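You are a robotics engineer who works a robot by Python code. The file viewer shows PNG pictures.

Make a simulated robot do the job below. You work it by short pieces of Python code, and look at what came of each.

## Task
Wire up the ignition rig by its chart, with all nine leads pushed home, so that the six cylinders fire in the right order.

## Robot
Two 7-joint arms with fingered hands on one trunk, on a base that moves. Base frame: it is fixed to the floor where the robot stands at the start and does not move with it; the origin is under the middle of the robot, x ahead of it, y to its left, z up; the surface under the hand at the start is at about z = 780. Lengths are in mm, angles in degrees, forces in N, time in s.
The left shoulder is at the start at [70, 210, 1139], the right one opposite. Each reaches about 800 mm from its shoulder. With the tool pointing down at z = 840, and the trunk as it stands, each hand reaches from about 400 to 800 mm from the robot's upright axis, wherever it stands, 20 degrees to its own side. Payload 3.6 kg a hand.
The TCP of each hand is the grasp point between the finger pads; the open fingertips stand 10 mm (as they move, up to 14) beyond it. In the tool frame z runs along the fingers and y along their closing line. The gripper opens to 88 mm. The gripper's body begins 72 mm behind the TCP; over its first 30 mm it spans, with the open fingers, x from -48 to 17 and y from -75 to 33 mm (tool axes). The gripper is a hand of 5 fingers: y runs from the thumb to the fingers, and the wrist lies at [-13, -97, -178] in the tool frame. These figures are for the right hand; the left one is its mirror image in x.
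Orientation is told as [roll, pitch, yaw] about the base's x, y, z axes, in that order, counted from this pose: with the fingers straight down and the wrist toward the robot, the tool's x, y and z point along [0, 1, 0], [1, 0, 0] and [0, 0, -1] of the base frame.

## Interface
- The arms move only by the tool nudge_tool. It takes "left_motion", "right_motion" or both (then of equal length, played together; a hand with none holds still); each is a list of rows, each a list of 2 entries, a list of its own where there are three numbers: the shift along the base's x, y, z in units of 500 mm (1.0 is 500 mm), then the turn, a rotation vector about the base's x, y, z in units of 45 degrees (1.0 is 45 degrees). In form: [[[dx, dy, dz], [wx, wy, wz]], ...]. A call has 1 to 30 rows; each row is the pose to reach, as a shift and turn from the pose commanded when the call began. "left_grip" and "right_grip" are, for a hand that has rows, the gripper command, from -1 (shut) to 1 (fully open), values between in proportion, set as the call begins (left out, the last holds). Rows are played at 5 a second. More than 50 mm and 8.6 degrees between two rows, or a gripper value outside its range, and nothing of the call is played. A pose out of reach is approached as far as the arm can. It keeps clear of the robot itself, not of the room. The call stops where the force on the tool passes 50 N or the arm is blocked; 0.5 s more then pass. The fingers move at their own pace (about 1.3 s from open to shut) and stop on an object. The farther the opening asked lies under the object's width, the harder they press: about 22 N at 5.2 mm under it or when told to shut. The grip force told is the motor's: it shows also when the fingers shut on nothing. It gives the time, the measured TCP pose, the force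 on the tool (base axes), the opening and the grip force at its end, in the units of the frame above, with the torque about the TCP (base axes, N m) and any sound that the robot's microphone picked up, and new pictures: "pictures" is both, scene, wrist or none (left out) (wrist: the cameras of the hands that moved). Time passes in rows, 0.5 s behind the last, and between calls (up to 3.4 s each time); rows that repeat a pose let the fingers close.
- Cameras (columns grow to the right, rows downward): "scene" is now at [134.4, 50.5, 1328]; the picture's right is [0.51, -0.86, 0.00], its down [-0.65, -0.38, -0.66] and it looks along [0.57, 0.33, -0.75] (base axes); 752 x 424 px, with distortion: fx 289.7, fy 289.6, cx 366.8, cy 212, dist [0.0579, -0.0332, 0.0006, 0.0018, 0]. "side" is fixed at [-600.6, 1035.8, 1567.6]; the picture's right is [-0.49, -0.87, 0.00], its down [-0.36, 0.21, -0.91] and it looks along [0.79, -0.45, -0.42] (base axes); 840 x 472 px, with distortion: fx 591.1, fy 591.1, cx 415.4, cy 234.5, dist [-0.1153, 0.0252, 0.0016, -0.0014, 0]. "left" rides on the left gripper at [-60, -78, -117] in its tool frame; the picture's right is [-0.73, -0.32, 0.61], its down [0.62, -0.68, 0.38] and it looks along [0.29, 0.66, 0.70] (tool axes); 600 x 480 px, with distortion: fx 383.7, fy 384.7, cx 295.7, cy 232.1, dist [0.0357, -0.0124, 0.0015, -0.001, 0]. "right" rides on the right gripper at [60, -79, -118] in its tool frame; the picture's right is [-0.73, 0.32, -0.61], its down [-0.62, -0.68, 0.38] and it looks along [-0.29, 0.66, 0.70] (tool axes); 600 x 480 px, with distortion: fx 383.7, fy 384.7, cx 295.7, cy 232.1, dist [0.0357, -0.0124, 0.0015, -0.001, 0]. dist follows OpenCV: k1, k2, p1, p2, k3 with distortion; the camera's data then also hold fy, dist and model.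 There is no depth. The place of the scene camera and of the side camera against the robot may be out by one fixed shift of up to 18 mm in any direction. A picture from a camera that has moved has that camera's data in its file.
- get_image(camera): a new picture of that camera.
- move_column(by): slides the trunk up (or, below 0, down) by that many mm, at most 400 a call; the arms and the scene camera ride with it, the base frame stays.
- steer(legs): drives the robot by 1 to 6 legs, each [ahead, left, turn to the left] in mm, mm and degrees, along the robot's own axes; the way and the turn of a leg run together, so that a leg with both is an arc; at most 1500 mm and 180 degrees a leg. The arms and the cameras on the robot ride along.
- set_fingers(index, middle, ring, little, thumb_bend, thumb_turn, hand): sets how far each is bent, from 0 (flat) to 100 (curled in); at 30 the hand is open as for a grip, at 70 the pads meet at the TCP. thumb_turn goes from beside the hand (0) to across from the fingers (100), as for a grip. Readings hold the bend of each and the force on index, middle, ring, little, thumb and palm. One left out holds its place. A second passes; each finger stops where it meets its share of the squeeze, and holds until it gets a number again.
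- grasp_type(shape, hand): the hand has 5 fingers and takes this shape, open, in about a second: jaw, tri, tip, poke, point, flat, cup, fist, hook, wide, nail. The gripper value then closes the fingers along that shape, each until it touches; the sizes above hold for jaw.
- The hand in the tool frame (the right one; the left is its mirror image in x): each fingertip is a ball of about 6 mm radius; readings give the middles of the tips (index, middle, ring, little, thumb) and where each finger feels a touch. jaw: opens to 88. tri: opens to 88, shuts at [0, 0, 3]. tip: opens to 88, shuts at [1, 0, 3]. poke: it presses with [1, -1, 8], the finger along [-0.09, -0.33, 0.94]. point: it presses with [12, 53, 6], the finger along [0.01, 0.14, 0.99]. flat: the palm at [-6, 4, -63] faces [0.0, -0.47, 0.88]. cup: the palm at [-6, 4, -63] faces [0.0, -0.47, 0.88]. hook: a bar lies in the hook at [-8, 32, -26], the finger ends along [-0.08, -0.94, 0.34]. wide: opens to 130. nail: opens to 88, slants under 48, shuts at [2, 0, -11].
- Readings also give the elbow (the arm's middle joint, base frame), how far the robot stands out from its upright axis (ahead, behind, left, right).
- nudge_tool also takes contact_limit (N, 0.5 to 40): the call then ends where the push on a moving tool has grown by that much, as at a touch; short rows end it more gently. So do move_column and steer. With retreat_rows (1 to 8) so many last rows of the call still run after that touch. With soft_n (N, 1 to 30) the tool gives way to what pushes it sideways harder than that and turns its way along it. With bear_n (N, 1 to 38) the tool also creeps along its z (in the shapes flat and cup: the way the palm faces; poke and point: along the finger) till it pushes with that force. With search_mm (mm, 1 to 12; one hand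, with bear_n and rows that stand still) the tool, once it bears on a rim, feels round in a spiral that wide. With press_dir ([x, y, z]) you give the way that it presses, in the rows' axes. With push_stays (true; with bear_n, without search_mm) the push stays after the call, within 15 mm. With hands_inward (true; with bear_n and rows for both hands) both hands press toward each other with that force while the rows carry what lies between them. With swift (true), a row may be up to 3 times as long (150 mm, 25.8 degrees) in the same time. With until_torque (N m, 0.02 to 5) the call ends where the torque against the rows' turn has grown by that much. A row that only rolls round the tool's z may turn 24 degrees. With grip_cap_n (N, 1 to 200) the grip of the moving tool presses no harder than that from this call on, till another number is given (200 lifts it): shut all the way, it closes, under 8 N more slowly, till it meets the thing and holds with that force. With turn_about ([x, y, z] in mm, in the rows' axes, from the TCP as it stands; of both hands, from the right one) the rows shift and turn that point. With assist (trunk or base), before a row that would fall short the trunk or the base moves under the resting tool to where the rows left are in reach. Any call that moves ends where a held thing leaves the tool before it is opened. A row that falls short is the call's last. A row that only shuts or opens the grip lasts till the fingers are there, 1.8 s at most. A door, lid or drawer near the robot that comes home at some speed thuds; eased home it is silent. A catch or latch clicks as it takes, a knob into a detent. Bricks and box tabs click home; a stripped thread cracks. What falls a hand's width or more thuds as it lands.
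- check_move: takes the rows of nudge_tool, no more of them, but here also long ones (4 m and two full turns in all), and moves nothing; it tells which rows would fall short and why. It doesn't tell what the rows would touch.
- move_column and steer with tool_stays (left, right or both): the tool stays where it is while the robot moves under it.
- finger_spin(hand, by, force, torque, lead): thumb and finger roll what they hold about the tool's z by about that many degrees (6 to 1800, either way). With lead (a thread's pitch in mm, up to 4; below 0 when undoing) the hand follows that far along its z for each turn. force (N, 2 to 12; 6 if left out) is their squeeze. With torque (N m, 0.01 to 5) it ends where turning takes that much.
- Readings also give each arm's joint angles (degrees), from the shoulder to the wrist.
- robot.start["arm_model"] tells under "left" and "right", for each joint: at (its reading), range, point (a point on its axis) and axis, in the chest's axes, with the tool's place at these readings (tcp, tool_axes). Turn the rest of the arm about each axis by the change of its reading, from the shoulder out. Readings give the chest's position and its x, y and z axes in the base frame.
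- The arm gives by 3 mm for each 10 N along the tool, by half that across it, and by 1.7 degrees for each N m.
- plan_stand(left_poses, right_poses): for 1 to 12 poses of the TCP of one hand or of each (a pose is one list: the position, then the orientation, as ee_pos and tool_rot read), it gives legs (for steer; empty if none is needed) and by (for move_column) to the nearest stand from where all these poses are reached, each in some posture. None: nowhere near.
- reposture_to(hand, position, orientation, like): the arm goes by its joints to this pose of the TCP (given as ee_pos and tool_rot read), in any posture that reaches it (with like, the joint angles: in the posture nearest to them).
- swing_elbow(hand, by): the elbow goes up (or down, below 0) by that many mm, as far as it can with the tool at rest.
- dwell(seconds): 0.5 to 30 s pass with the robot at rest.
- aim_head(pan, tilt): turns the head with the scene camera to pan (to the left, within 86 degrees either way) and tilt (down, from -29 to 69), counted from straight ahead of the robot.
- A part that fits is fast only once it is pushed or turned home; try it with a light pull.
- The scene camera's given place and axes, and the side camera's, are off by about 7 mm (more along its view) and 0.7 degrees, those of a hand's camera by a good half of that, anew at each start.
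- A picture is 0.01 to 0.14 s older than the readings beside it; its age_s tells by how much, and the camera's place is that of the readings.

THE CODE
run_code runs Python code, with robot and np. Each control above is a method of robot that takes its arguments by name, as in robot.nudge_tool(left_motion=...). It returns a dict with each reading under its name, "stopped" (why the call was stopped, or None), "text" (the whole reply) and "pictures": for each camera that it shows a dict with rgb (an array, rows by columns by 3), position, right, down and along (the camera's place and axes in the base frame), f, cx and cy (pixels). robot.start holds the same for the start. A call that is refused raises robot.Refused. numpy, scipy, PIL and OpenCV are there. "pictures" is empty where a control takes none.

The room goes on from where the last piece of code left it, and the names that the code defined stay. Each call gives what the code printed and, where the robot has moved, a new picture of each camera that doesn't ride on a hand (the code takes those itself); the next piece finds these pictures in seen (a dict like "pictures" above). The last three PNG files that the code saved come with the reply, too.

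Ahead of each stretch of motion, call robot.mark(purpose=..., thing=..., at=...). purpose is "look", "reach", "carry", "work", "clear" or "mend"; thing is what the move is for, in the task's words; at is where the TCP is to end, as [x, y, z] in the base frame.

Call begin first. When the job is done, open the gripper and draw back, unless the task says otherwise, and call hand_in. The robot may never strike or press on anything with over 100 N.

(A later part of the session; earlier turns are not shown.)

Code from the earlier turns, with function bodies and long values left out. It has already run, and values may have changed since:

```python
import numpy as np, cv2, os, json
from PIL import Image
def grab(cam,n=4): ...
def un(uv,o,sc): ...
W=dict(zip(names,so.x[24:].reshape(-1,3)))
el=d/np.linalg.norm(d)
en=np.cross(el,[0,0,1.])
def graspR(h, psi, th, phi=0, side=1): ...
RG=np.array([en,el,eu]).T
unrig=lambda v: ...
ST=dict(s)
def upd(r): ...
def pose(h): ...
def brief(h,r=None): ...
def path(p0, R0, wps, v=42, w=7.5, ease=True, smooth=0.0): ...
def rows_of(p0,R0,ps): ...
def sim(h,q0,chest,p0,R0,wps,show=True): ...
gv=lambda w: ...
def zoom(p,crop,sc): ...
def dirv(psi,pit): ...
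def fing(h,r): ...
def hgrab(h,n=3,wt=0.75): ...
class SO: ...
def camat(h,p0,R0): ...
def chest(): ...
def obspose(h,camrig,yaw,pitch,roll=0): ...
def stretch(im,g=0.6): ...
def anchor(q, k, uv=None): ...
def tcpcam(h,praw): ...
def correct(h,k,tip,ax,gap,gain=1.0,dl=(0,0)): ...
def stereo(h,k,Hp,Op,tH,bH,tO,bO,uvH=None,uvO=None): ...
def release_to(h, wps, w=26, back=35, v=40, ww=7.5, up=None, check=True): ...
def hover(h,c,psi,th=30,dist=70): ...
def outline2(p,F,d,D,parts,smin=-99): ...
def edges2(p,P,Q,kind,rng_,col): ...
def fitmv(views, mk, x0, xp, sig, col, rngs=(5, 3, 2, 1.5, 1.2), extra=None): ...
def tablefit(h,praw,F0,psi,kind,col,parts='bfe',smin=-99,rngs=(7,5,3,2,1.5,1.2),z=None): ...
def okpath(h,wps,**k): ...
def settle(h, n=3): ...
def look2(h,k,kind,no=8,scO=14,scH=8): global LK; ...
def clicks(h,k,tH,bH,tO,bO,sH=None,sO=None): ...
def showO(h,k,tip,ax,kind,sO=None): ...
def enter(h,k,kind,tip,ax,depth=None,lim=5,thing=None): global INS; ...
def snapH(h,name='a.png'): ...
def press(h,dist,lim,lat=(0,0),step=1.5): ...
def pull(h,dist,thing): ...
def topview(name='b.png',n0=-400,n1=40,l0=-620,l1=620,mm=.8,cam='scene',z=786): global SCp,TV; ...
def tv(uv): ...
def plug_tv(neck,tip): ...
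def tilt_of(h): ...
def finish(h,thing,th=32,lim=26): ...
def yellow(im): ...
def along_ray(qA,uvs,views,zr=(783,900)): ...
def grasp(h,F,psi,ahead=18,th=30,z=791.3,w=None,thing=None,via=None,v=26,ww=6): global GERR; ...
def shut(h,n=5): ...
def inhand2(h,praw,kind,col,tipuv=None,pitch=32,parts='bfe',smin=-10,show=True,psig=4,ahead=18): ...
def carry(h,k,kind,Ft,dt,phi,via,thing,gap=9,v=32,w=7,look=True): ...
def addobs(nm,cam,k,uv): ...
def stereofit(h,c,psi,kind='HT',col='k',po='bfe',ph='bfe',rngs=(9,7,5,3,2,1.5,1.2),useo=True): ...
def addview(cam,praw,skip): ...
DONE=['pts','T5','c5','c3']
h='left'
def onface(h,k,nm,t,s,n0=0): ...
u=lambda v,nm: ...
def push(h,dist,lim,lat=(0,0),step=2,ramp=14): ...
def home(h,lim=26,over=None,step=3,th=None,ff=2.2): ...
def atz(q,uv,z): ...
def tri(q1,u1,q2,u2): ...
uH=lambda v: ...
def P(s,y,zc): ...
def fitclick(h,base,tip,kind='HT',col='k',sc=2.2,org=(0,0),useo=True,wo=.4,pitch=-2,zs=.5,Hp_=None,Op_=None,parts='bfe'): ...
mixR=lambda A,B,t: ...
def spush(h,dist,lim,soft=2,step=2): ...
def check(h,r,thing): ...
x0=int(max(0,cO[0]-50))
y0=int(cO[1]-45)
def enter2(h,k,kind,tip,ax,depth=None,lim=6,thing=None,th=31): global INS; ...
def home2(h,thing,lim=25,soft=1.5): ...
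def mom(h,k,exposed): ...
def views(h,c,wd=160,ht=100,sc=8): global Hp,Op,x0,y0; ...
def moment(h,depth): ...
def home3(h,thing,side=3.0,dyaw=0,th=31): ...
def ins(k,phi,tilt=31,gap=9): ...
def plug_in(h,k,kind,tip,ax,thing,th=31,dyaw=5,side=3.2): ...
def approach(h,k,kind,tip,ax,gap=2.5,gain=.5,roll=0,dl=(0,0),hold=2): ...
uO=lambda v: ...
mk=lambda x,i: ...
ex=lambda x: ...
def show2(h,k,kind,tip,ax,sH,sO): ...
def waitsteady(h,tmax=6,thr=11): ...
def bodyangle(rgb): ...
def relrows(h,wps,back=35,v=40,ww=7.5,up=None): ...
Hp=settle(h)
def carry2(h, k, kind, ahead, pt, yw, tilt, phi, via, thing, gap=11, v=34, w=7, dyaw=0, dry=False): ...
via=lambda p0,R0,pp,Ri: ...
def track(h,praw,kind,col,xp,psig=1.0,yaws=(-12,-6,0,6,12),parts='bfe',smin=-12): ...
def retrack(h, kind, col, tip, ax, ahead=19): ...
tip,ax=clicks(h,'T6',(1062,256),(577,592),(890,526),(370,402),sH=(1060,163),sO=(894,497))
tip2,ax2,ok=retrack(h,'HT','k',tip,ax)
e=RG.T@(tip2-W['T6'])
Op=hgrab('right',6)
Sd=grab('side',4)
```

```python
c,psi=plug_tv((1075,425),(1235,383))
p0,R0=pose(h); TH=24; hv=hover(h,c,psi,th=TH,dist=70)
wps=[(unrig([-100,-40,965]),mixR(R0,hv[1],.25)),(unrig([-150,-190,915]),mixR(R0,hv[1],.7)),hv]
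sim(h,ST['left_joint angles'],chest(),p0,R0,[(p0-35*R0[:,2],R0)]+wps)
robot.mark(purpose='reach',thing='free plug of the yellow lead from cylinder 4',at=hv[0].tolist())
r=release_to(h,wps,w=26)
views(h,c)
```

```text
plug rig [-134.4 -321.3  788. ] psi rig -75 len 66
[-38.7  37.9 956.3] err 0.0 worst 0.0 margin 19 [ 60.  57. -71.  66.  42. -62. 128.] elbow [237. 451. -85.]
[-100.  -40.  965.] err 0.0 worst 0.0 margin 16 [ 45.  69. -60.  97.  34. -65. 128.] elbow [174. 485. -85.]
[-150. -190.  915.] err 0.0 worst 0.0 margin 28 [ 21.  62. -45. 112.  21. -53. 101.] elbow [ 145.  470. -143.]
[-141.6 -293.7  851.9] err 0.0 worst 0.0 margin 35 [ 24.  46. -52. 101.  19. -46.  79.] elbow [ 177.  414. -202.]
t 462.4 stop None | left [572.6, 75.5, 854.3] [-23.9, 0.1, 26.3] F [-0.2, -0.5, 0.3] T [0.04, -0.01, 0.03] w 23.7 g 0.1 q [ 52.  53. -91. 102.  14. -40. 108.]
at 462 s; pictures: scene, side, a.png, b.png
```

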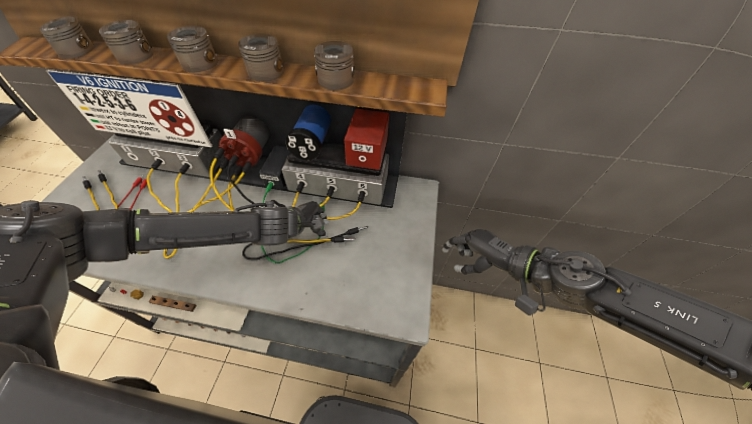

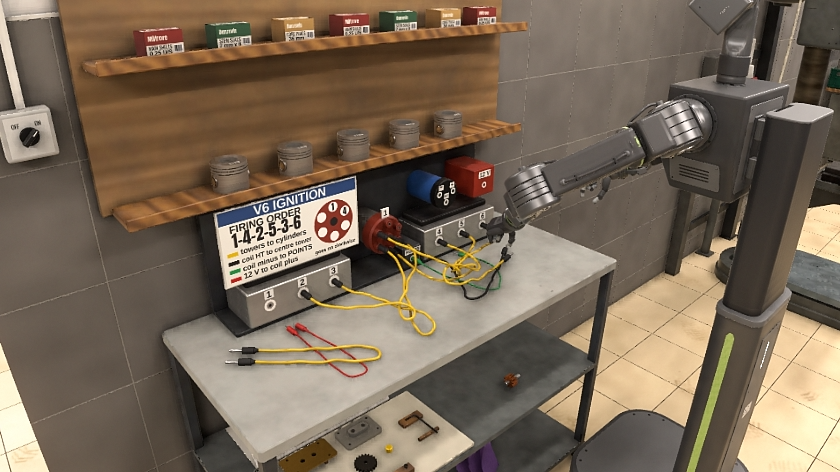

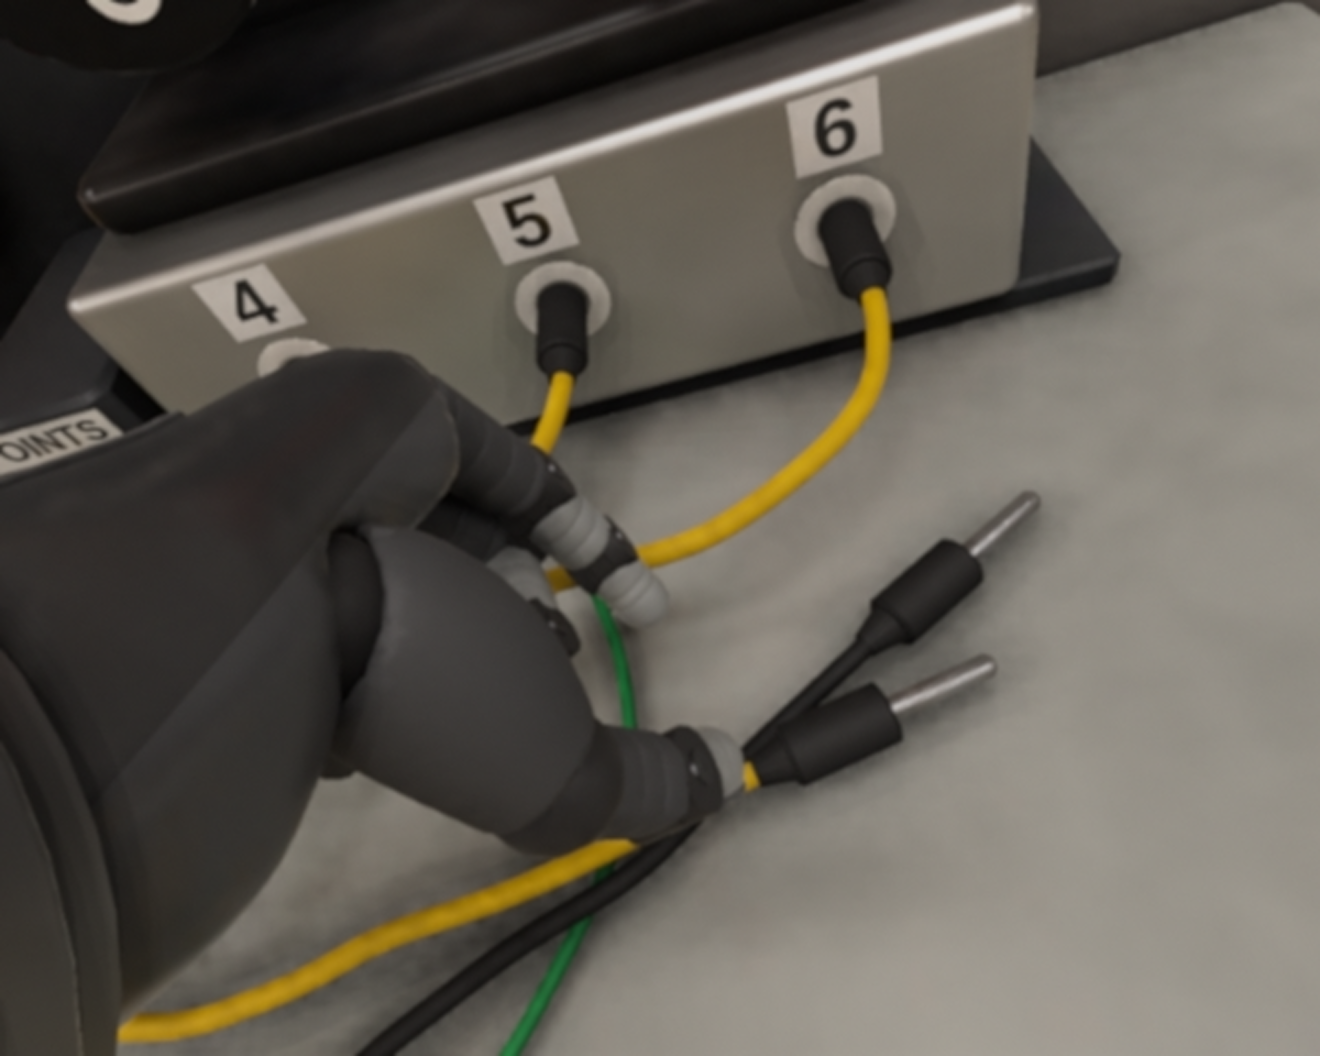

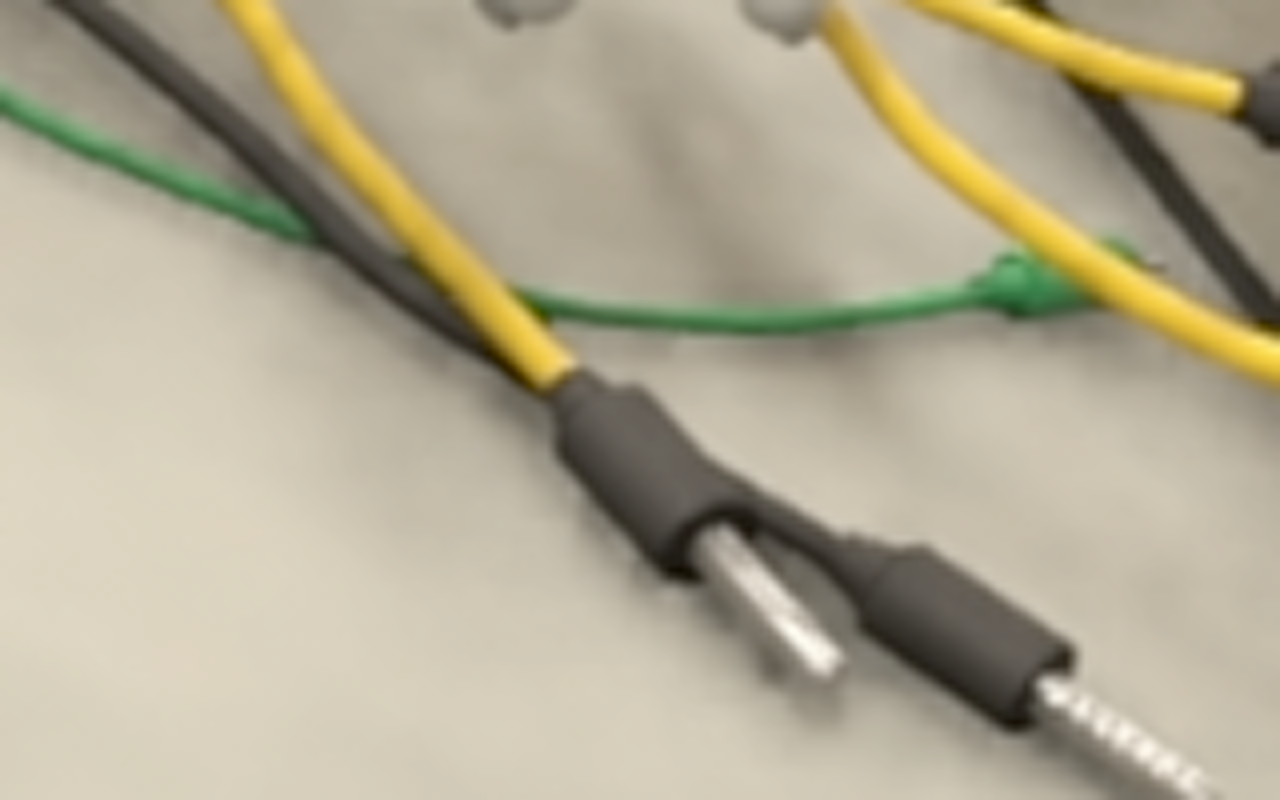

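```python
x=fitclick(h,(893,710),(996,662),'HT','k',useo=True)
F=x[:3]; psi=x[3]; d=dirv(psi,0); R=graspR(h,psi,TH); yv=R[:,1]
qH=tcpcam(h,Hp)
def pf(px,z):
    p=atz(qH,un(px,(0,0),2.2),z); return np.round([(p-F)@d,(p-F)@yv],1)
print('black cable',[pf(p,783.2) for p in [(700,818),(752,750),(790,716),(830,680),(858,648)]])
print('K2 neck, base, tip',pf((860,645),786),pf((972,555),787.5),pf((1038,495),787.5))
```

```text
plug front [-131.9 -334.6  788.2] psi rig -74.4 pitch -3.3 rms 0.24
black cable [array([-53.5,  -1.9]), array([-34.3,   8.2]), array([-21.4,  12. ]), array([-7.5, 16.2]), array([ 3.6, 21.1])]
K2 neck, base, tip [ 3.9 20.2] [43.2 29.2] [69.2 37.4]
at 462 s; pictures: a.png
```

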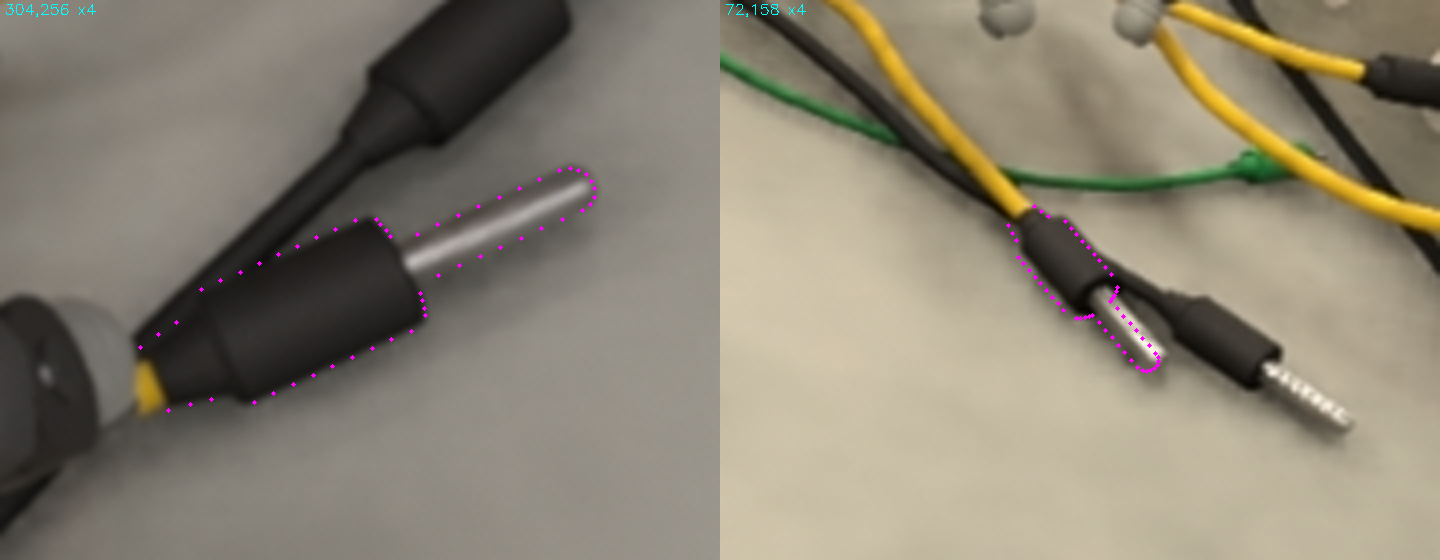

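```python
p0,R0=pose(h); tg=P(-19,0,788.4)
robot.mark(purpose='reach',thing='free plug of the yellow lead from cylinder 4',at=tg.tolist())
ps=path(p0,R0,[(P(2,-9,818),R),(P(9.5,-10.3,797),R)],v=22,w=6,smooth=.6)
ps+=[(P(*a),R) for a in [(9.5,-10.3,792.5),(9.5,-10.3,789),(9.5,-8,788),(9.5,-3,788),(8,2,788),(3,3,788),(-4,2.5,788),(-11,2,788),(-17,1.5,788),(-20,.7,788.2),(-19,0,788.4),(-19,0,788.4)]]
rows=rows_of(p0,R0,ps); ck=robot.check_move(left_motion=rows)['text']; print(len(rows),ck[:30])
r=upd(robot.nudge_tool(left_motion=rows,left_grip=gv(30))); brief(h); fing(h,r); print('err',tg-pose(h)[0])
views(h,c)
```

```text
17 every row is in reach
left fin
t 466.3 stop None | left [584.0, 56.1, 790.8] [-24.0, 0.2, 27.1] F [-0.3, 0.7, 2.6] T [-0.01, -0.06, 0.04] w 29.7 g 0.1 q [ 46.  44. -90.  88.   6. -36. 113.]
tips [-0.4, 21.3, 2.4] [-0.6, -20.8, 3.1] ff [1.1, 0.1, 0.0, 0.0, 1.3, 0.0] touch [[4.4, 22.4, 9.1], None, None, None, [4.0, -23.0, 9.5]] []
err [ 0.7 -0.8  0.2]
at 466 s; pictures: scene, side, a.png, b.png
```

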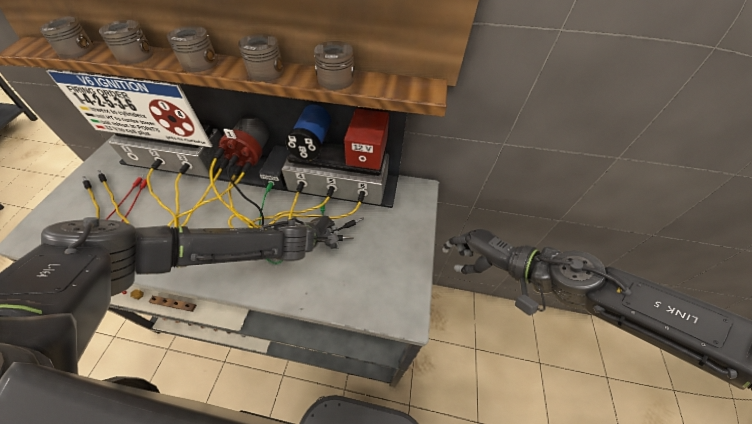

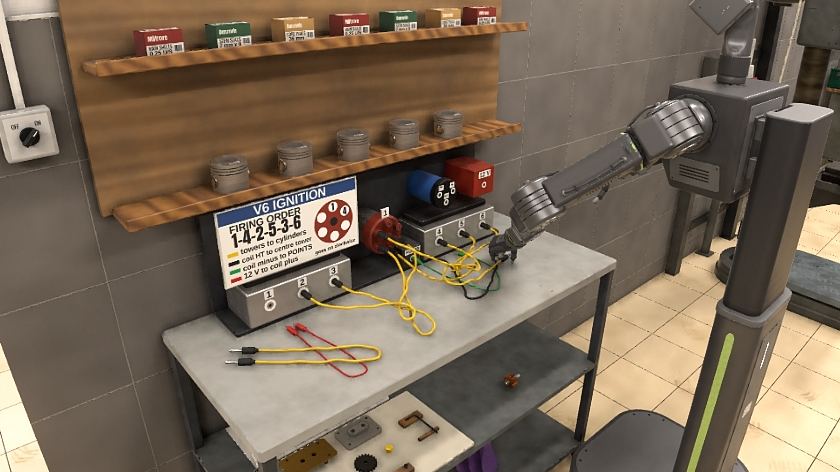

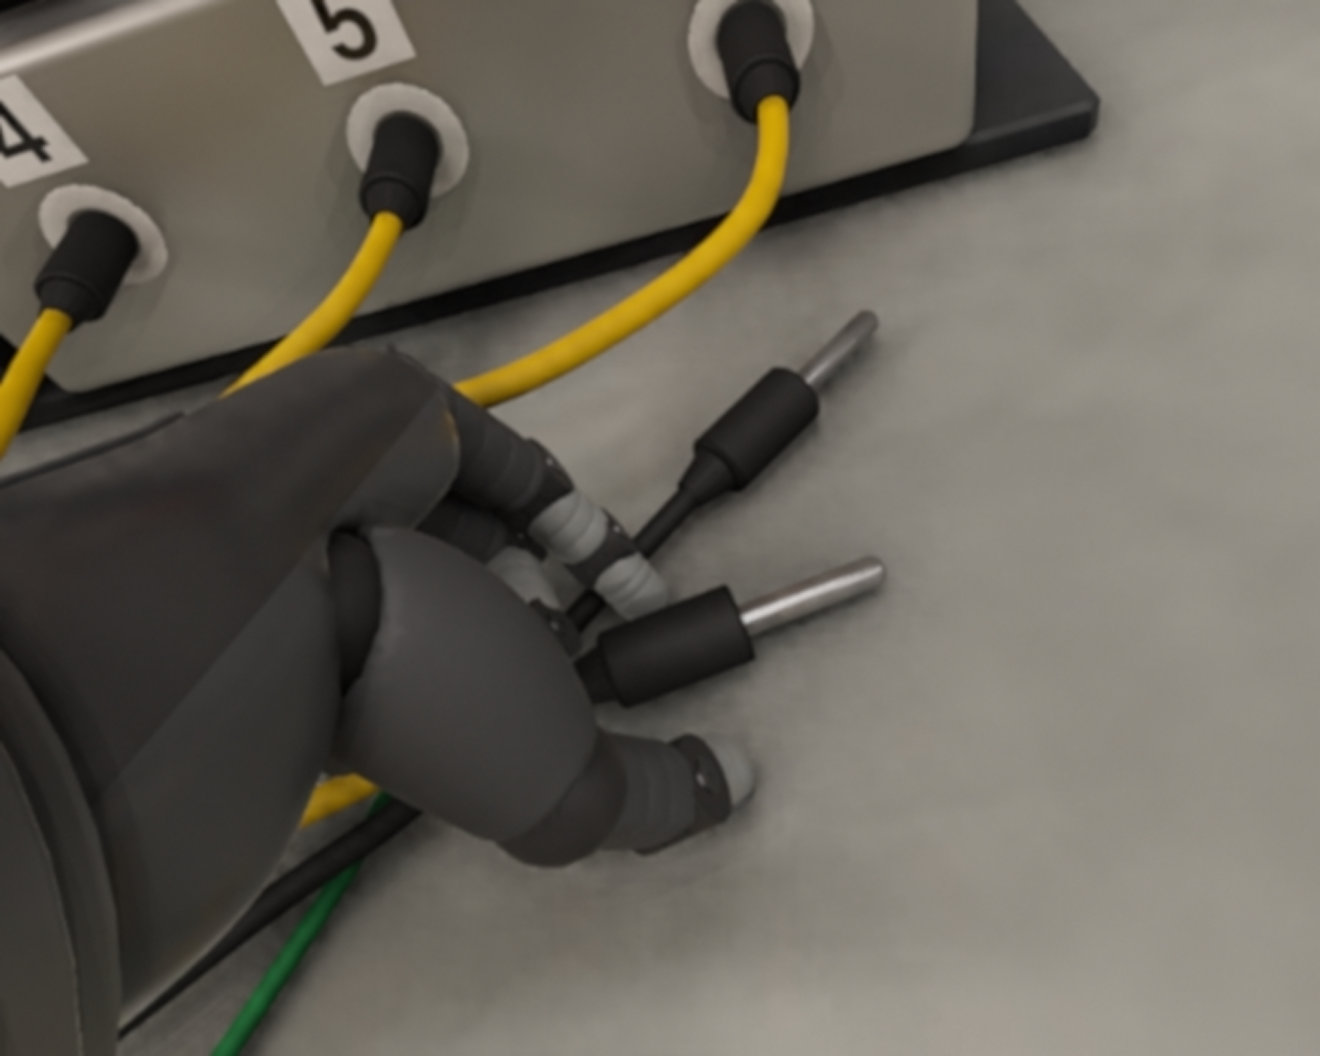

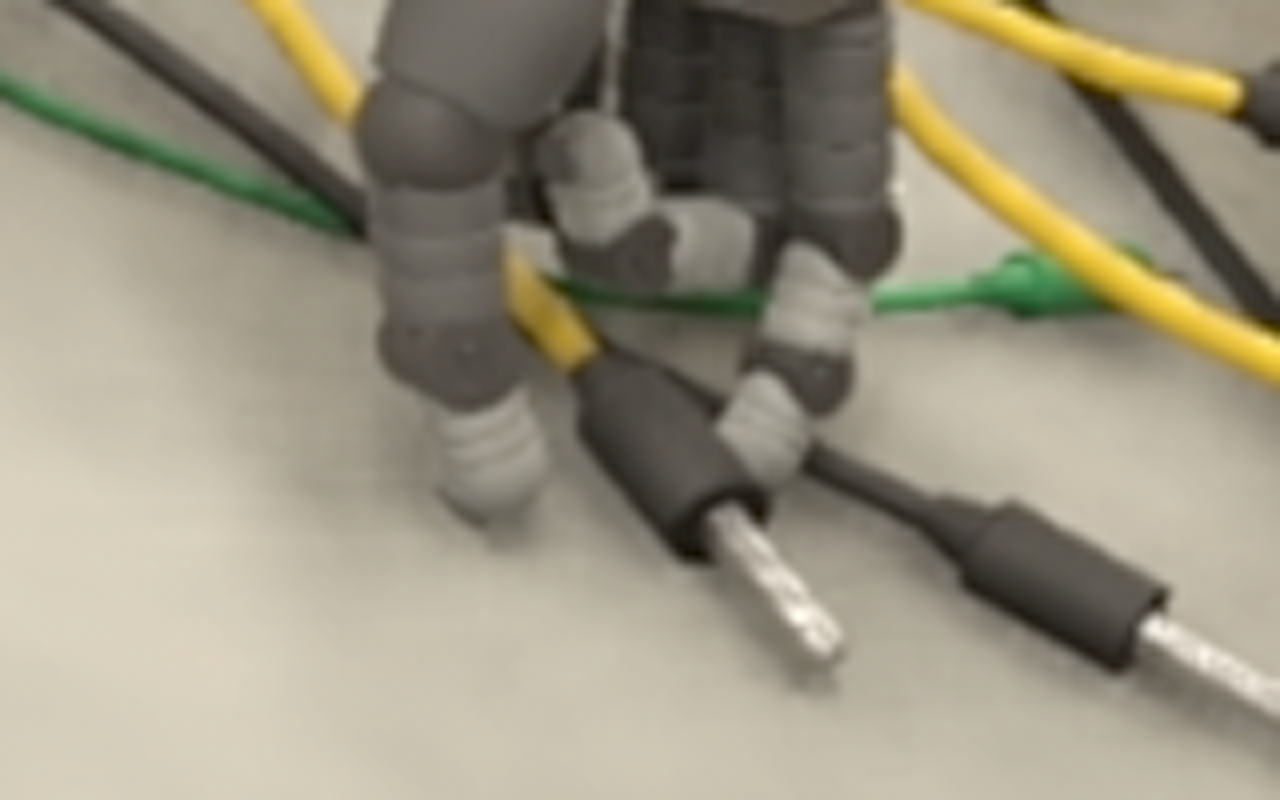

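```python
x=fitclick(h,(744,620),(886,568),'HT','k',useo=False,pitch=-3)
F2=x[:3]; p0,R0=pose(h); mid=p0+R0@np.array([-.4,0,2.8])
print('front ahead %.1f side %.1f up %.1f'%((F2-mid)@d,(F2-mid)@yv,(F2-mid)[2]),'dpsi',x[3]-psi)
```

```text
plug front [-128.7 -330.   787.2] psi rig -78.7 pitch -0.1 rms 0.16
front ahead 16.4 side 4.5 up -1.2 dpsi -4.307656393400549
at 466 s; pictures: a.png
```

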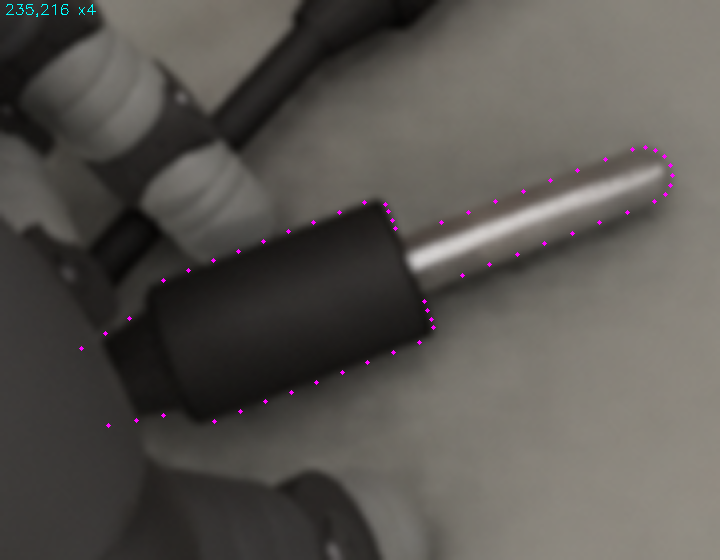

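```python
psi2=x[3]; R2=graspR(h,psi2,TH); t2=F2-19*dirv(psi2,0)-R2@np.array([-.4,.3,3.]); t2[2]=p0[2]+.3
print(RG.T@(t2-p0))
ps=[(p0+(t2-p0)*.7,mixR(R0,R2,.7)),(t2,R2),(t2,R2),(t2,R2),(t2,R2)]
r=upd(robot.nudge_tool(left_motion=rows_of(p0,R0,ps),left_grip=-1)); brief(h); fing(h,r)
Hp=settle(h)
Ft,dt,im=inhand2(h,Hp,'HT','k',psig=2,ahead=19,pitch=TH)
Image.fromarray(im).save('a.png') if isinstance(im,np.ndarray) else im.save('a.png')
Op=hgrab('right',3); Image.fromarray(stretch(zoom(Op,(x0,y0,x0+160,y0+100),8),.7)).save('b.png')
```

```text
[4.9 4.1 0.3]
t 468.0 stop None | left [588.7, 59.9, 790.0] [-23.9, 0.0, 23.1] F [0.5, 0.0, -0.3] T [-0.03, 0.01, -0.01] w 5.6 g 22.1 q [ 48.  44. -92.  86.   8. -31. 110.]
tips [-1.4, 9.3, 4.0] [-0.6, -11.8, 3.2] ff [21.2, 0.1, 0.0, 0.1, 21.2, 0.1] touch [[-1.0, 5.9, 4.2], None, None, None, [-2.3, -9.3, 1.7]] []
in hand: ahead,y,up,pitch,yaw [18.5 -0.9 -2.  25.   0.8] score 26.5 rms 0.12 sd [0.1 0.3 0.6 1.6 1.2] tip [-43.6  -0.2  24.9]
at 468 s; pictures: scene, side, a.png, b.png
```

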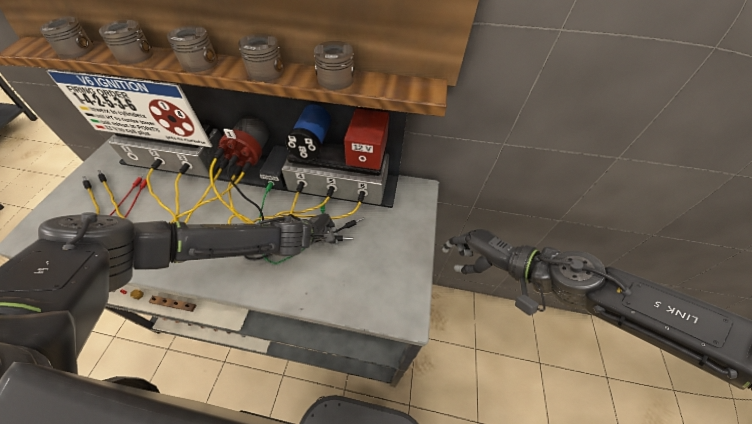

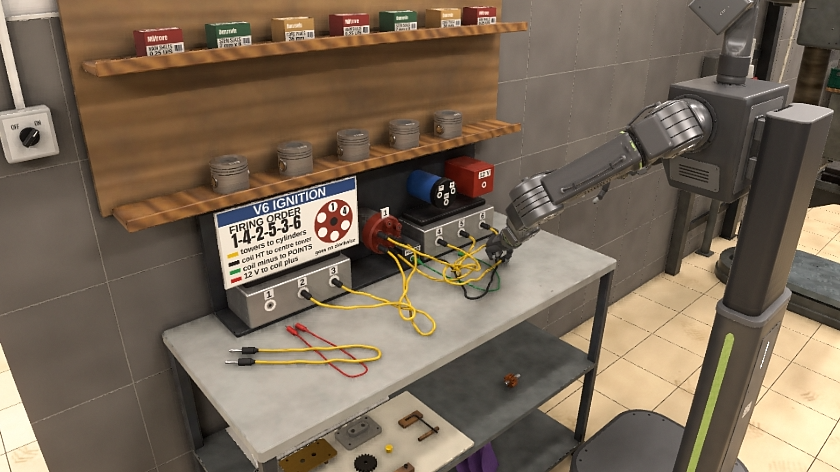

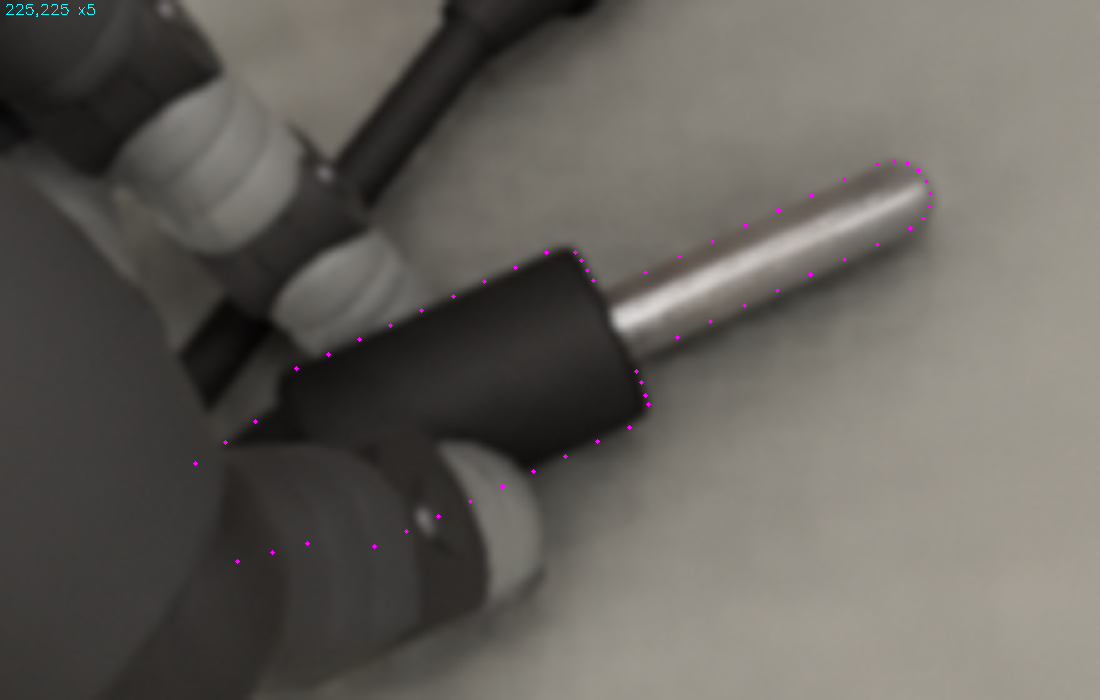

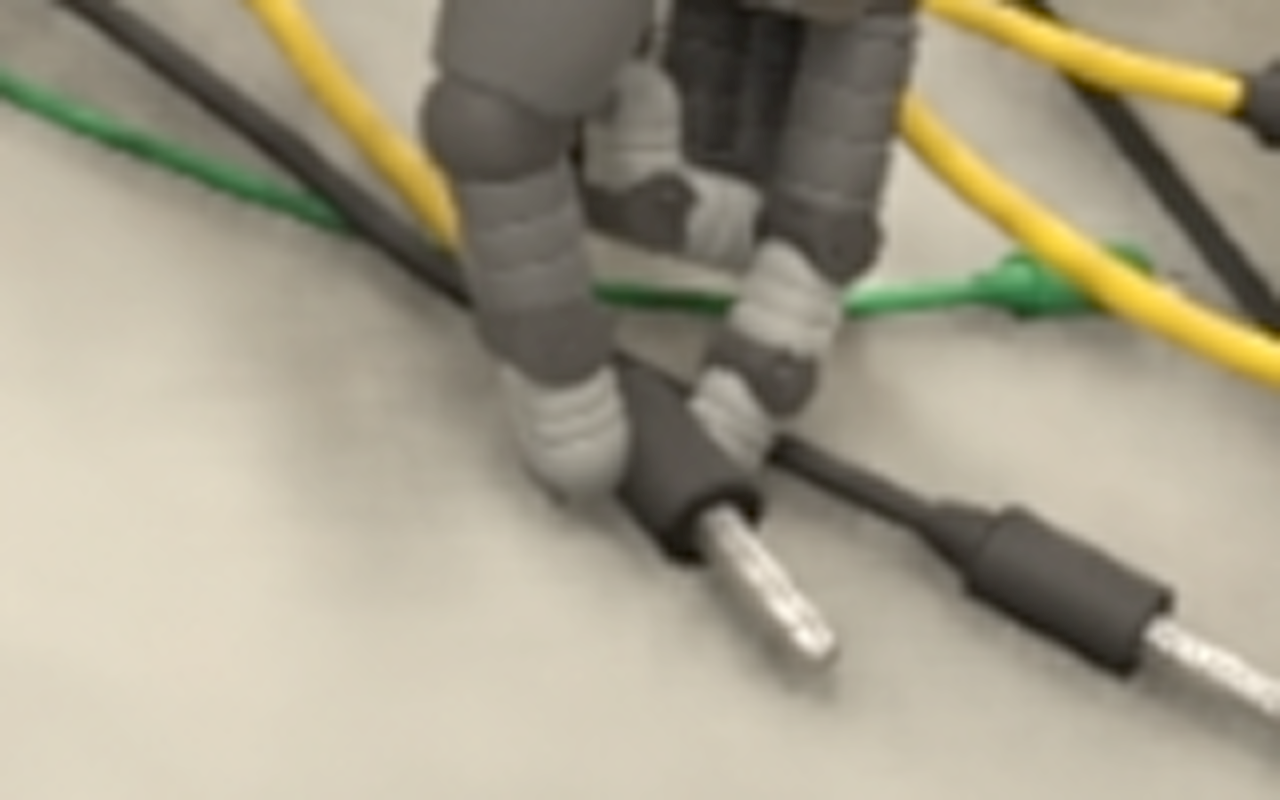

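```python
via=lambda p0,R0,pp,Ri:[(p0+[0,0,45]-12*en+6*el,R0),(unrig([-195,-220,895]),mixR(R0,Ri,.35)),(unrig([-205,-80,945]),mixR(R0,Ri,.8)),(unrig([-150,-35,942]),Ri)]
carry2(h,'T4','HT',18.5,12,0,22,12,via,'yellow lead from cylinder 4 to tower 4',gap=9);
```

```text
t 471.9 stop None | left [606.6, 346.1, 918.7] [-22.1, 11.8, 101.1] F [1.2, -1.2, 0.2] T [-0.04, -0.01, 0.0] w 5.5 g 21.7 q [ 61.  55. -77.  74.  44. -68. 129.]
tips [-1.1, 8.0, 4.3] [-1.9, -11.6, 3.5] ff [20.9, 0.0, 0.1, 0.1, 21.1, 0.0] touch [[-0.2, 5.8, 3.6], None, None, None, [-0.2, -8.2, 1.1]] []
at 475 s; pictures: scene, side, H.png, O.png
```

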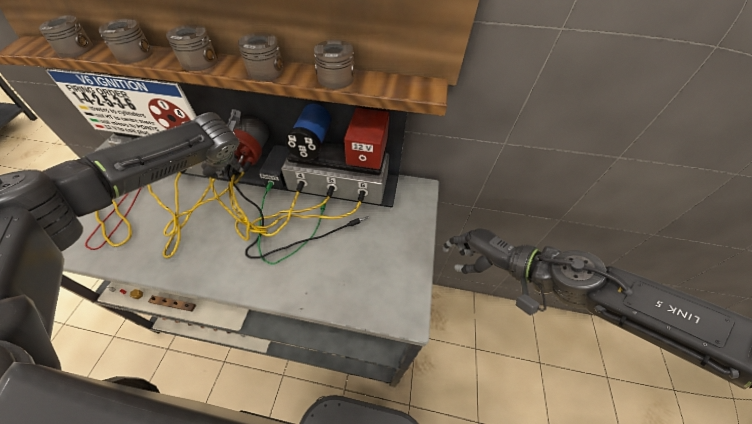

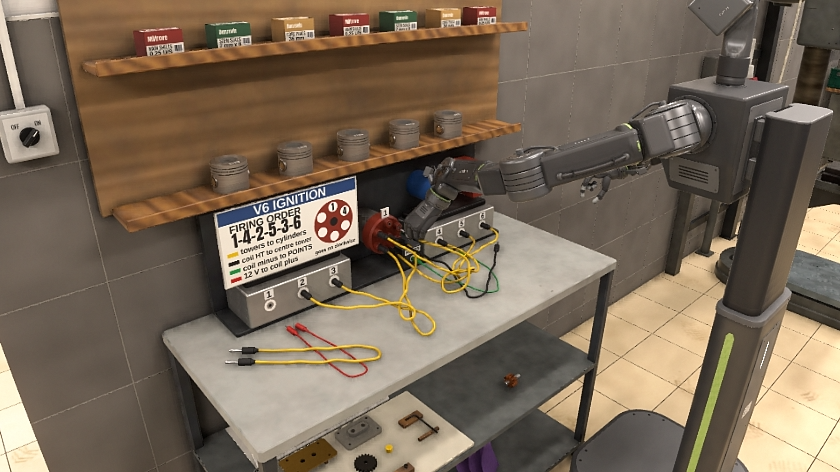

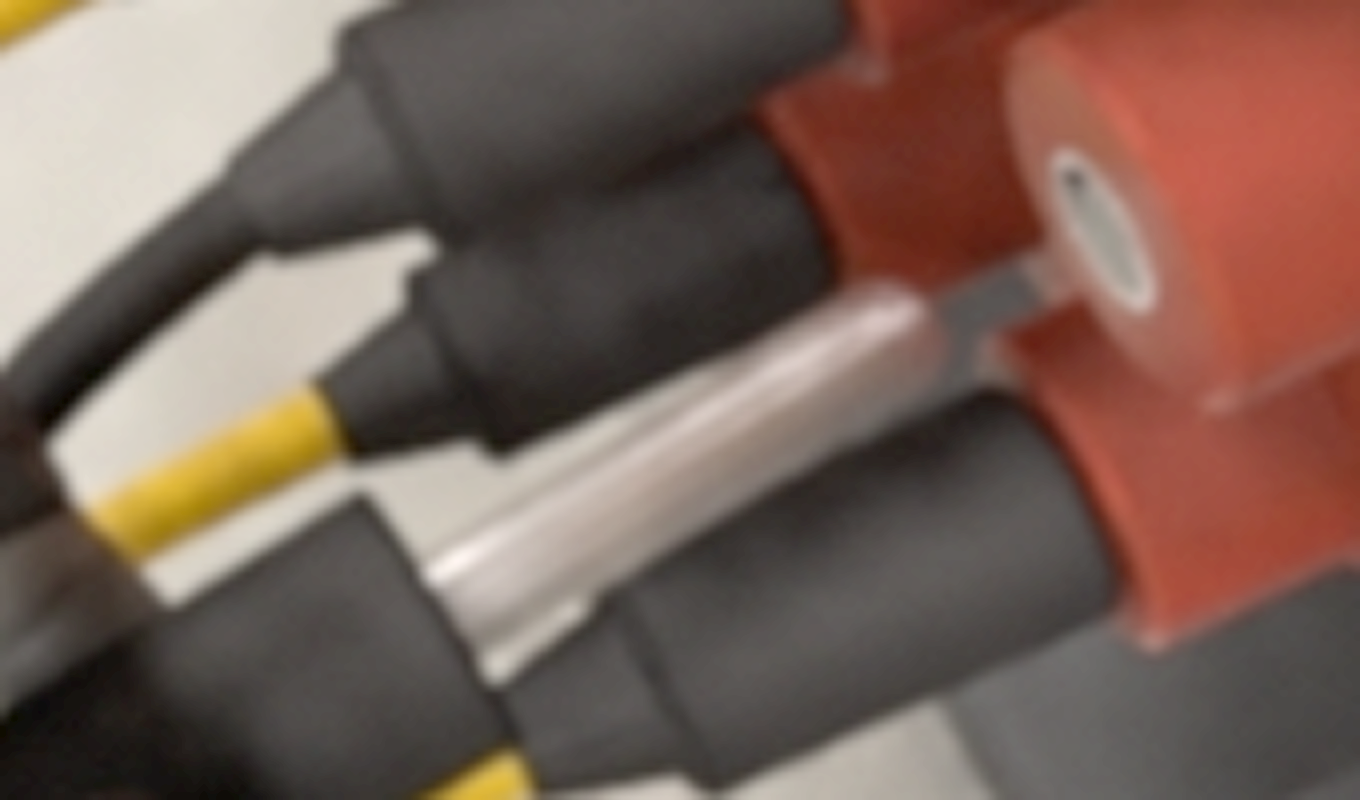

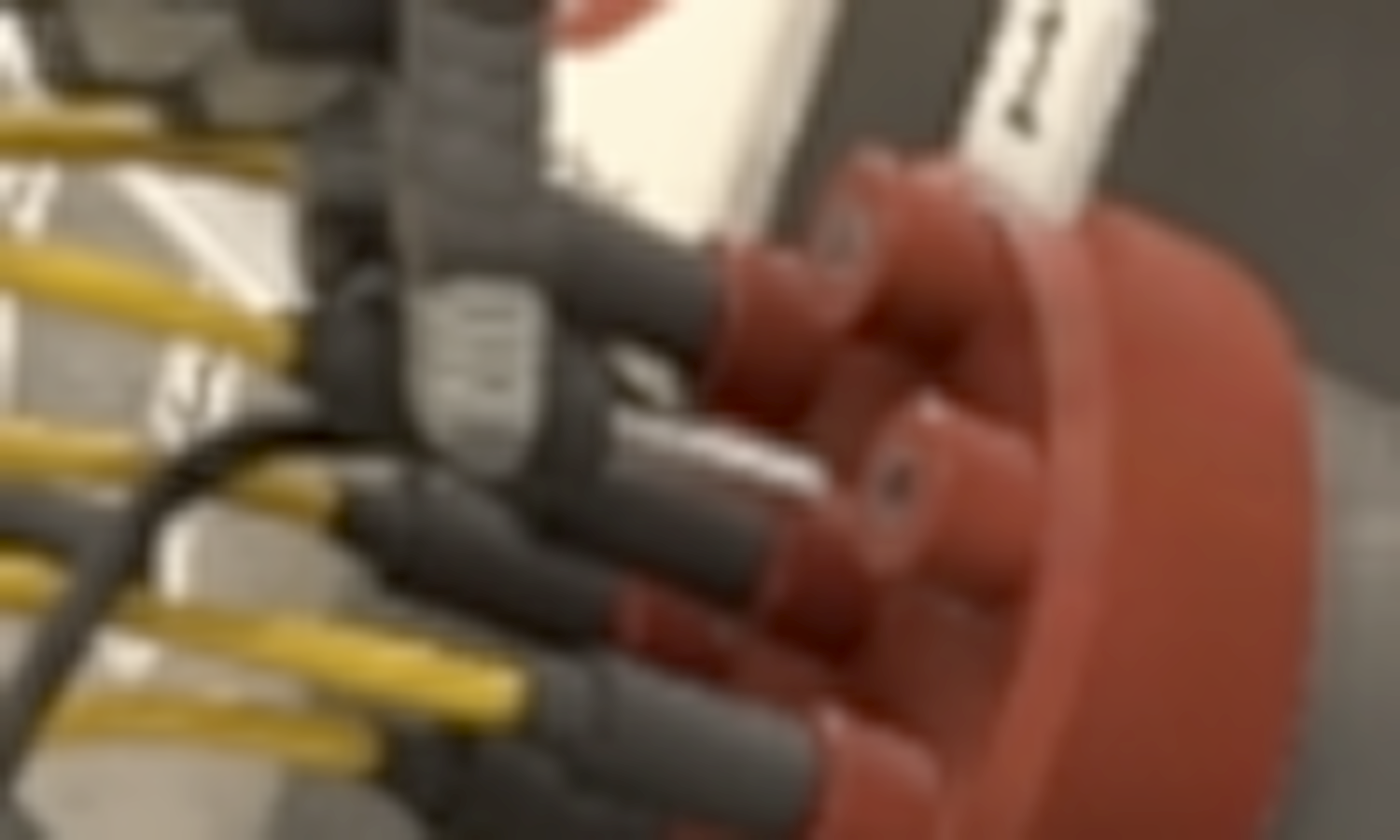

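```python
tip,ax=clicks(h,'T4',(938,312),(458,615),(832,490),(298,348),sH=(1102,230),sO=(895,482))
tip2,ax2,ok=retrack(h,'HT','k',tip,ax)
if ok<.7: tip2,ax2=tip,ax
robot.mark(purpose='carry',thing='yellow lead from cylinder 4 to tower 4',at=(pose(h)[0]+W['T4']-3.5*en-tip2).tolist())
approach(h,'T4','HT',tip2,ax2,gap=3.5,gain=0,dl=(0,-1.0),hold=1);
```

```text
anchor shifts [-0.8  1.2  0.2] [-0.4 -0.2 -2.7] | tip-socket [-8.2  1.4 -4. ] axis l,z [4.4 5.6] obs px resid [-1.1 -0.3]
tool tip [-47.1   1.8  17.7] pitch 15.6 yaw 3.6
retrack: scores 26 26 shift rig [-0.8 -1.6  0.3] x [18.1  0.2 -3.3 15.7  1.7]
t 480.1 stop None | left [610.9, 348.2, 921.8] [-22.1, 11.8, 101.6] F [0.4, -0.2, -1.3] T [-0.01, -0.02, 0.05] w 4.7 g 22.2 q [ 61.  54. -77.  72.  44. -69. 128.]
tips [-1.0, 9.8, 3.8] [0.1, -12.3, 1.0] ff [22.4, 0.0, 0.0, 0.0, 22.7, 0.1] touch [[-1.4, 6.2, 4.1], None, None, None, [0.7, -8.7, 2.5]] []
tracking [-0.9  0.9  0.4]
at 484 s; pictures: scene, side, H.png, O.png
```

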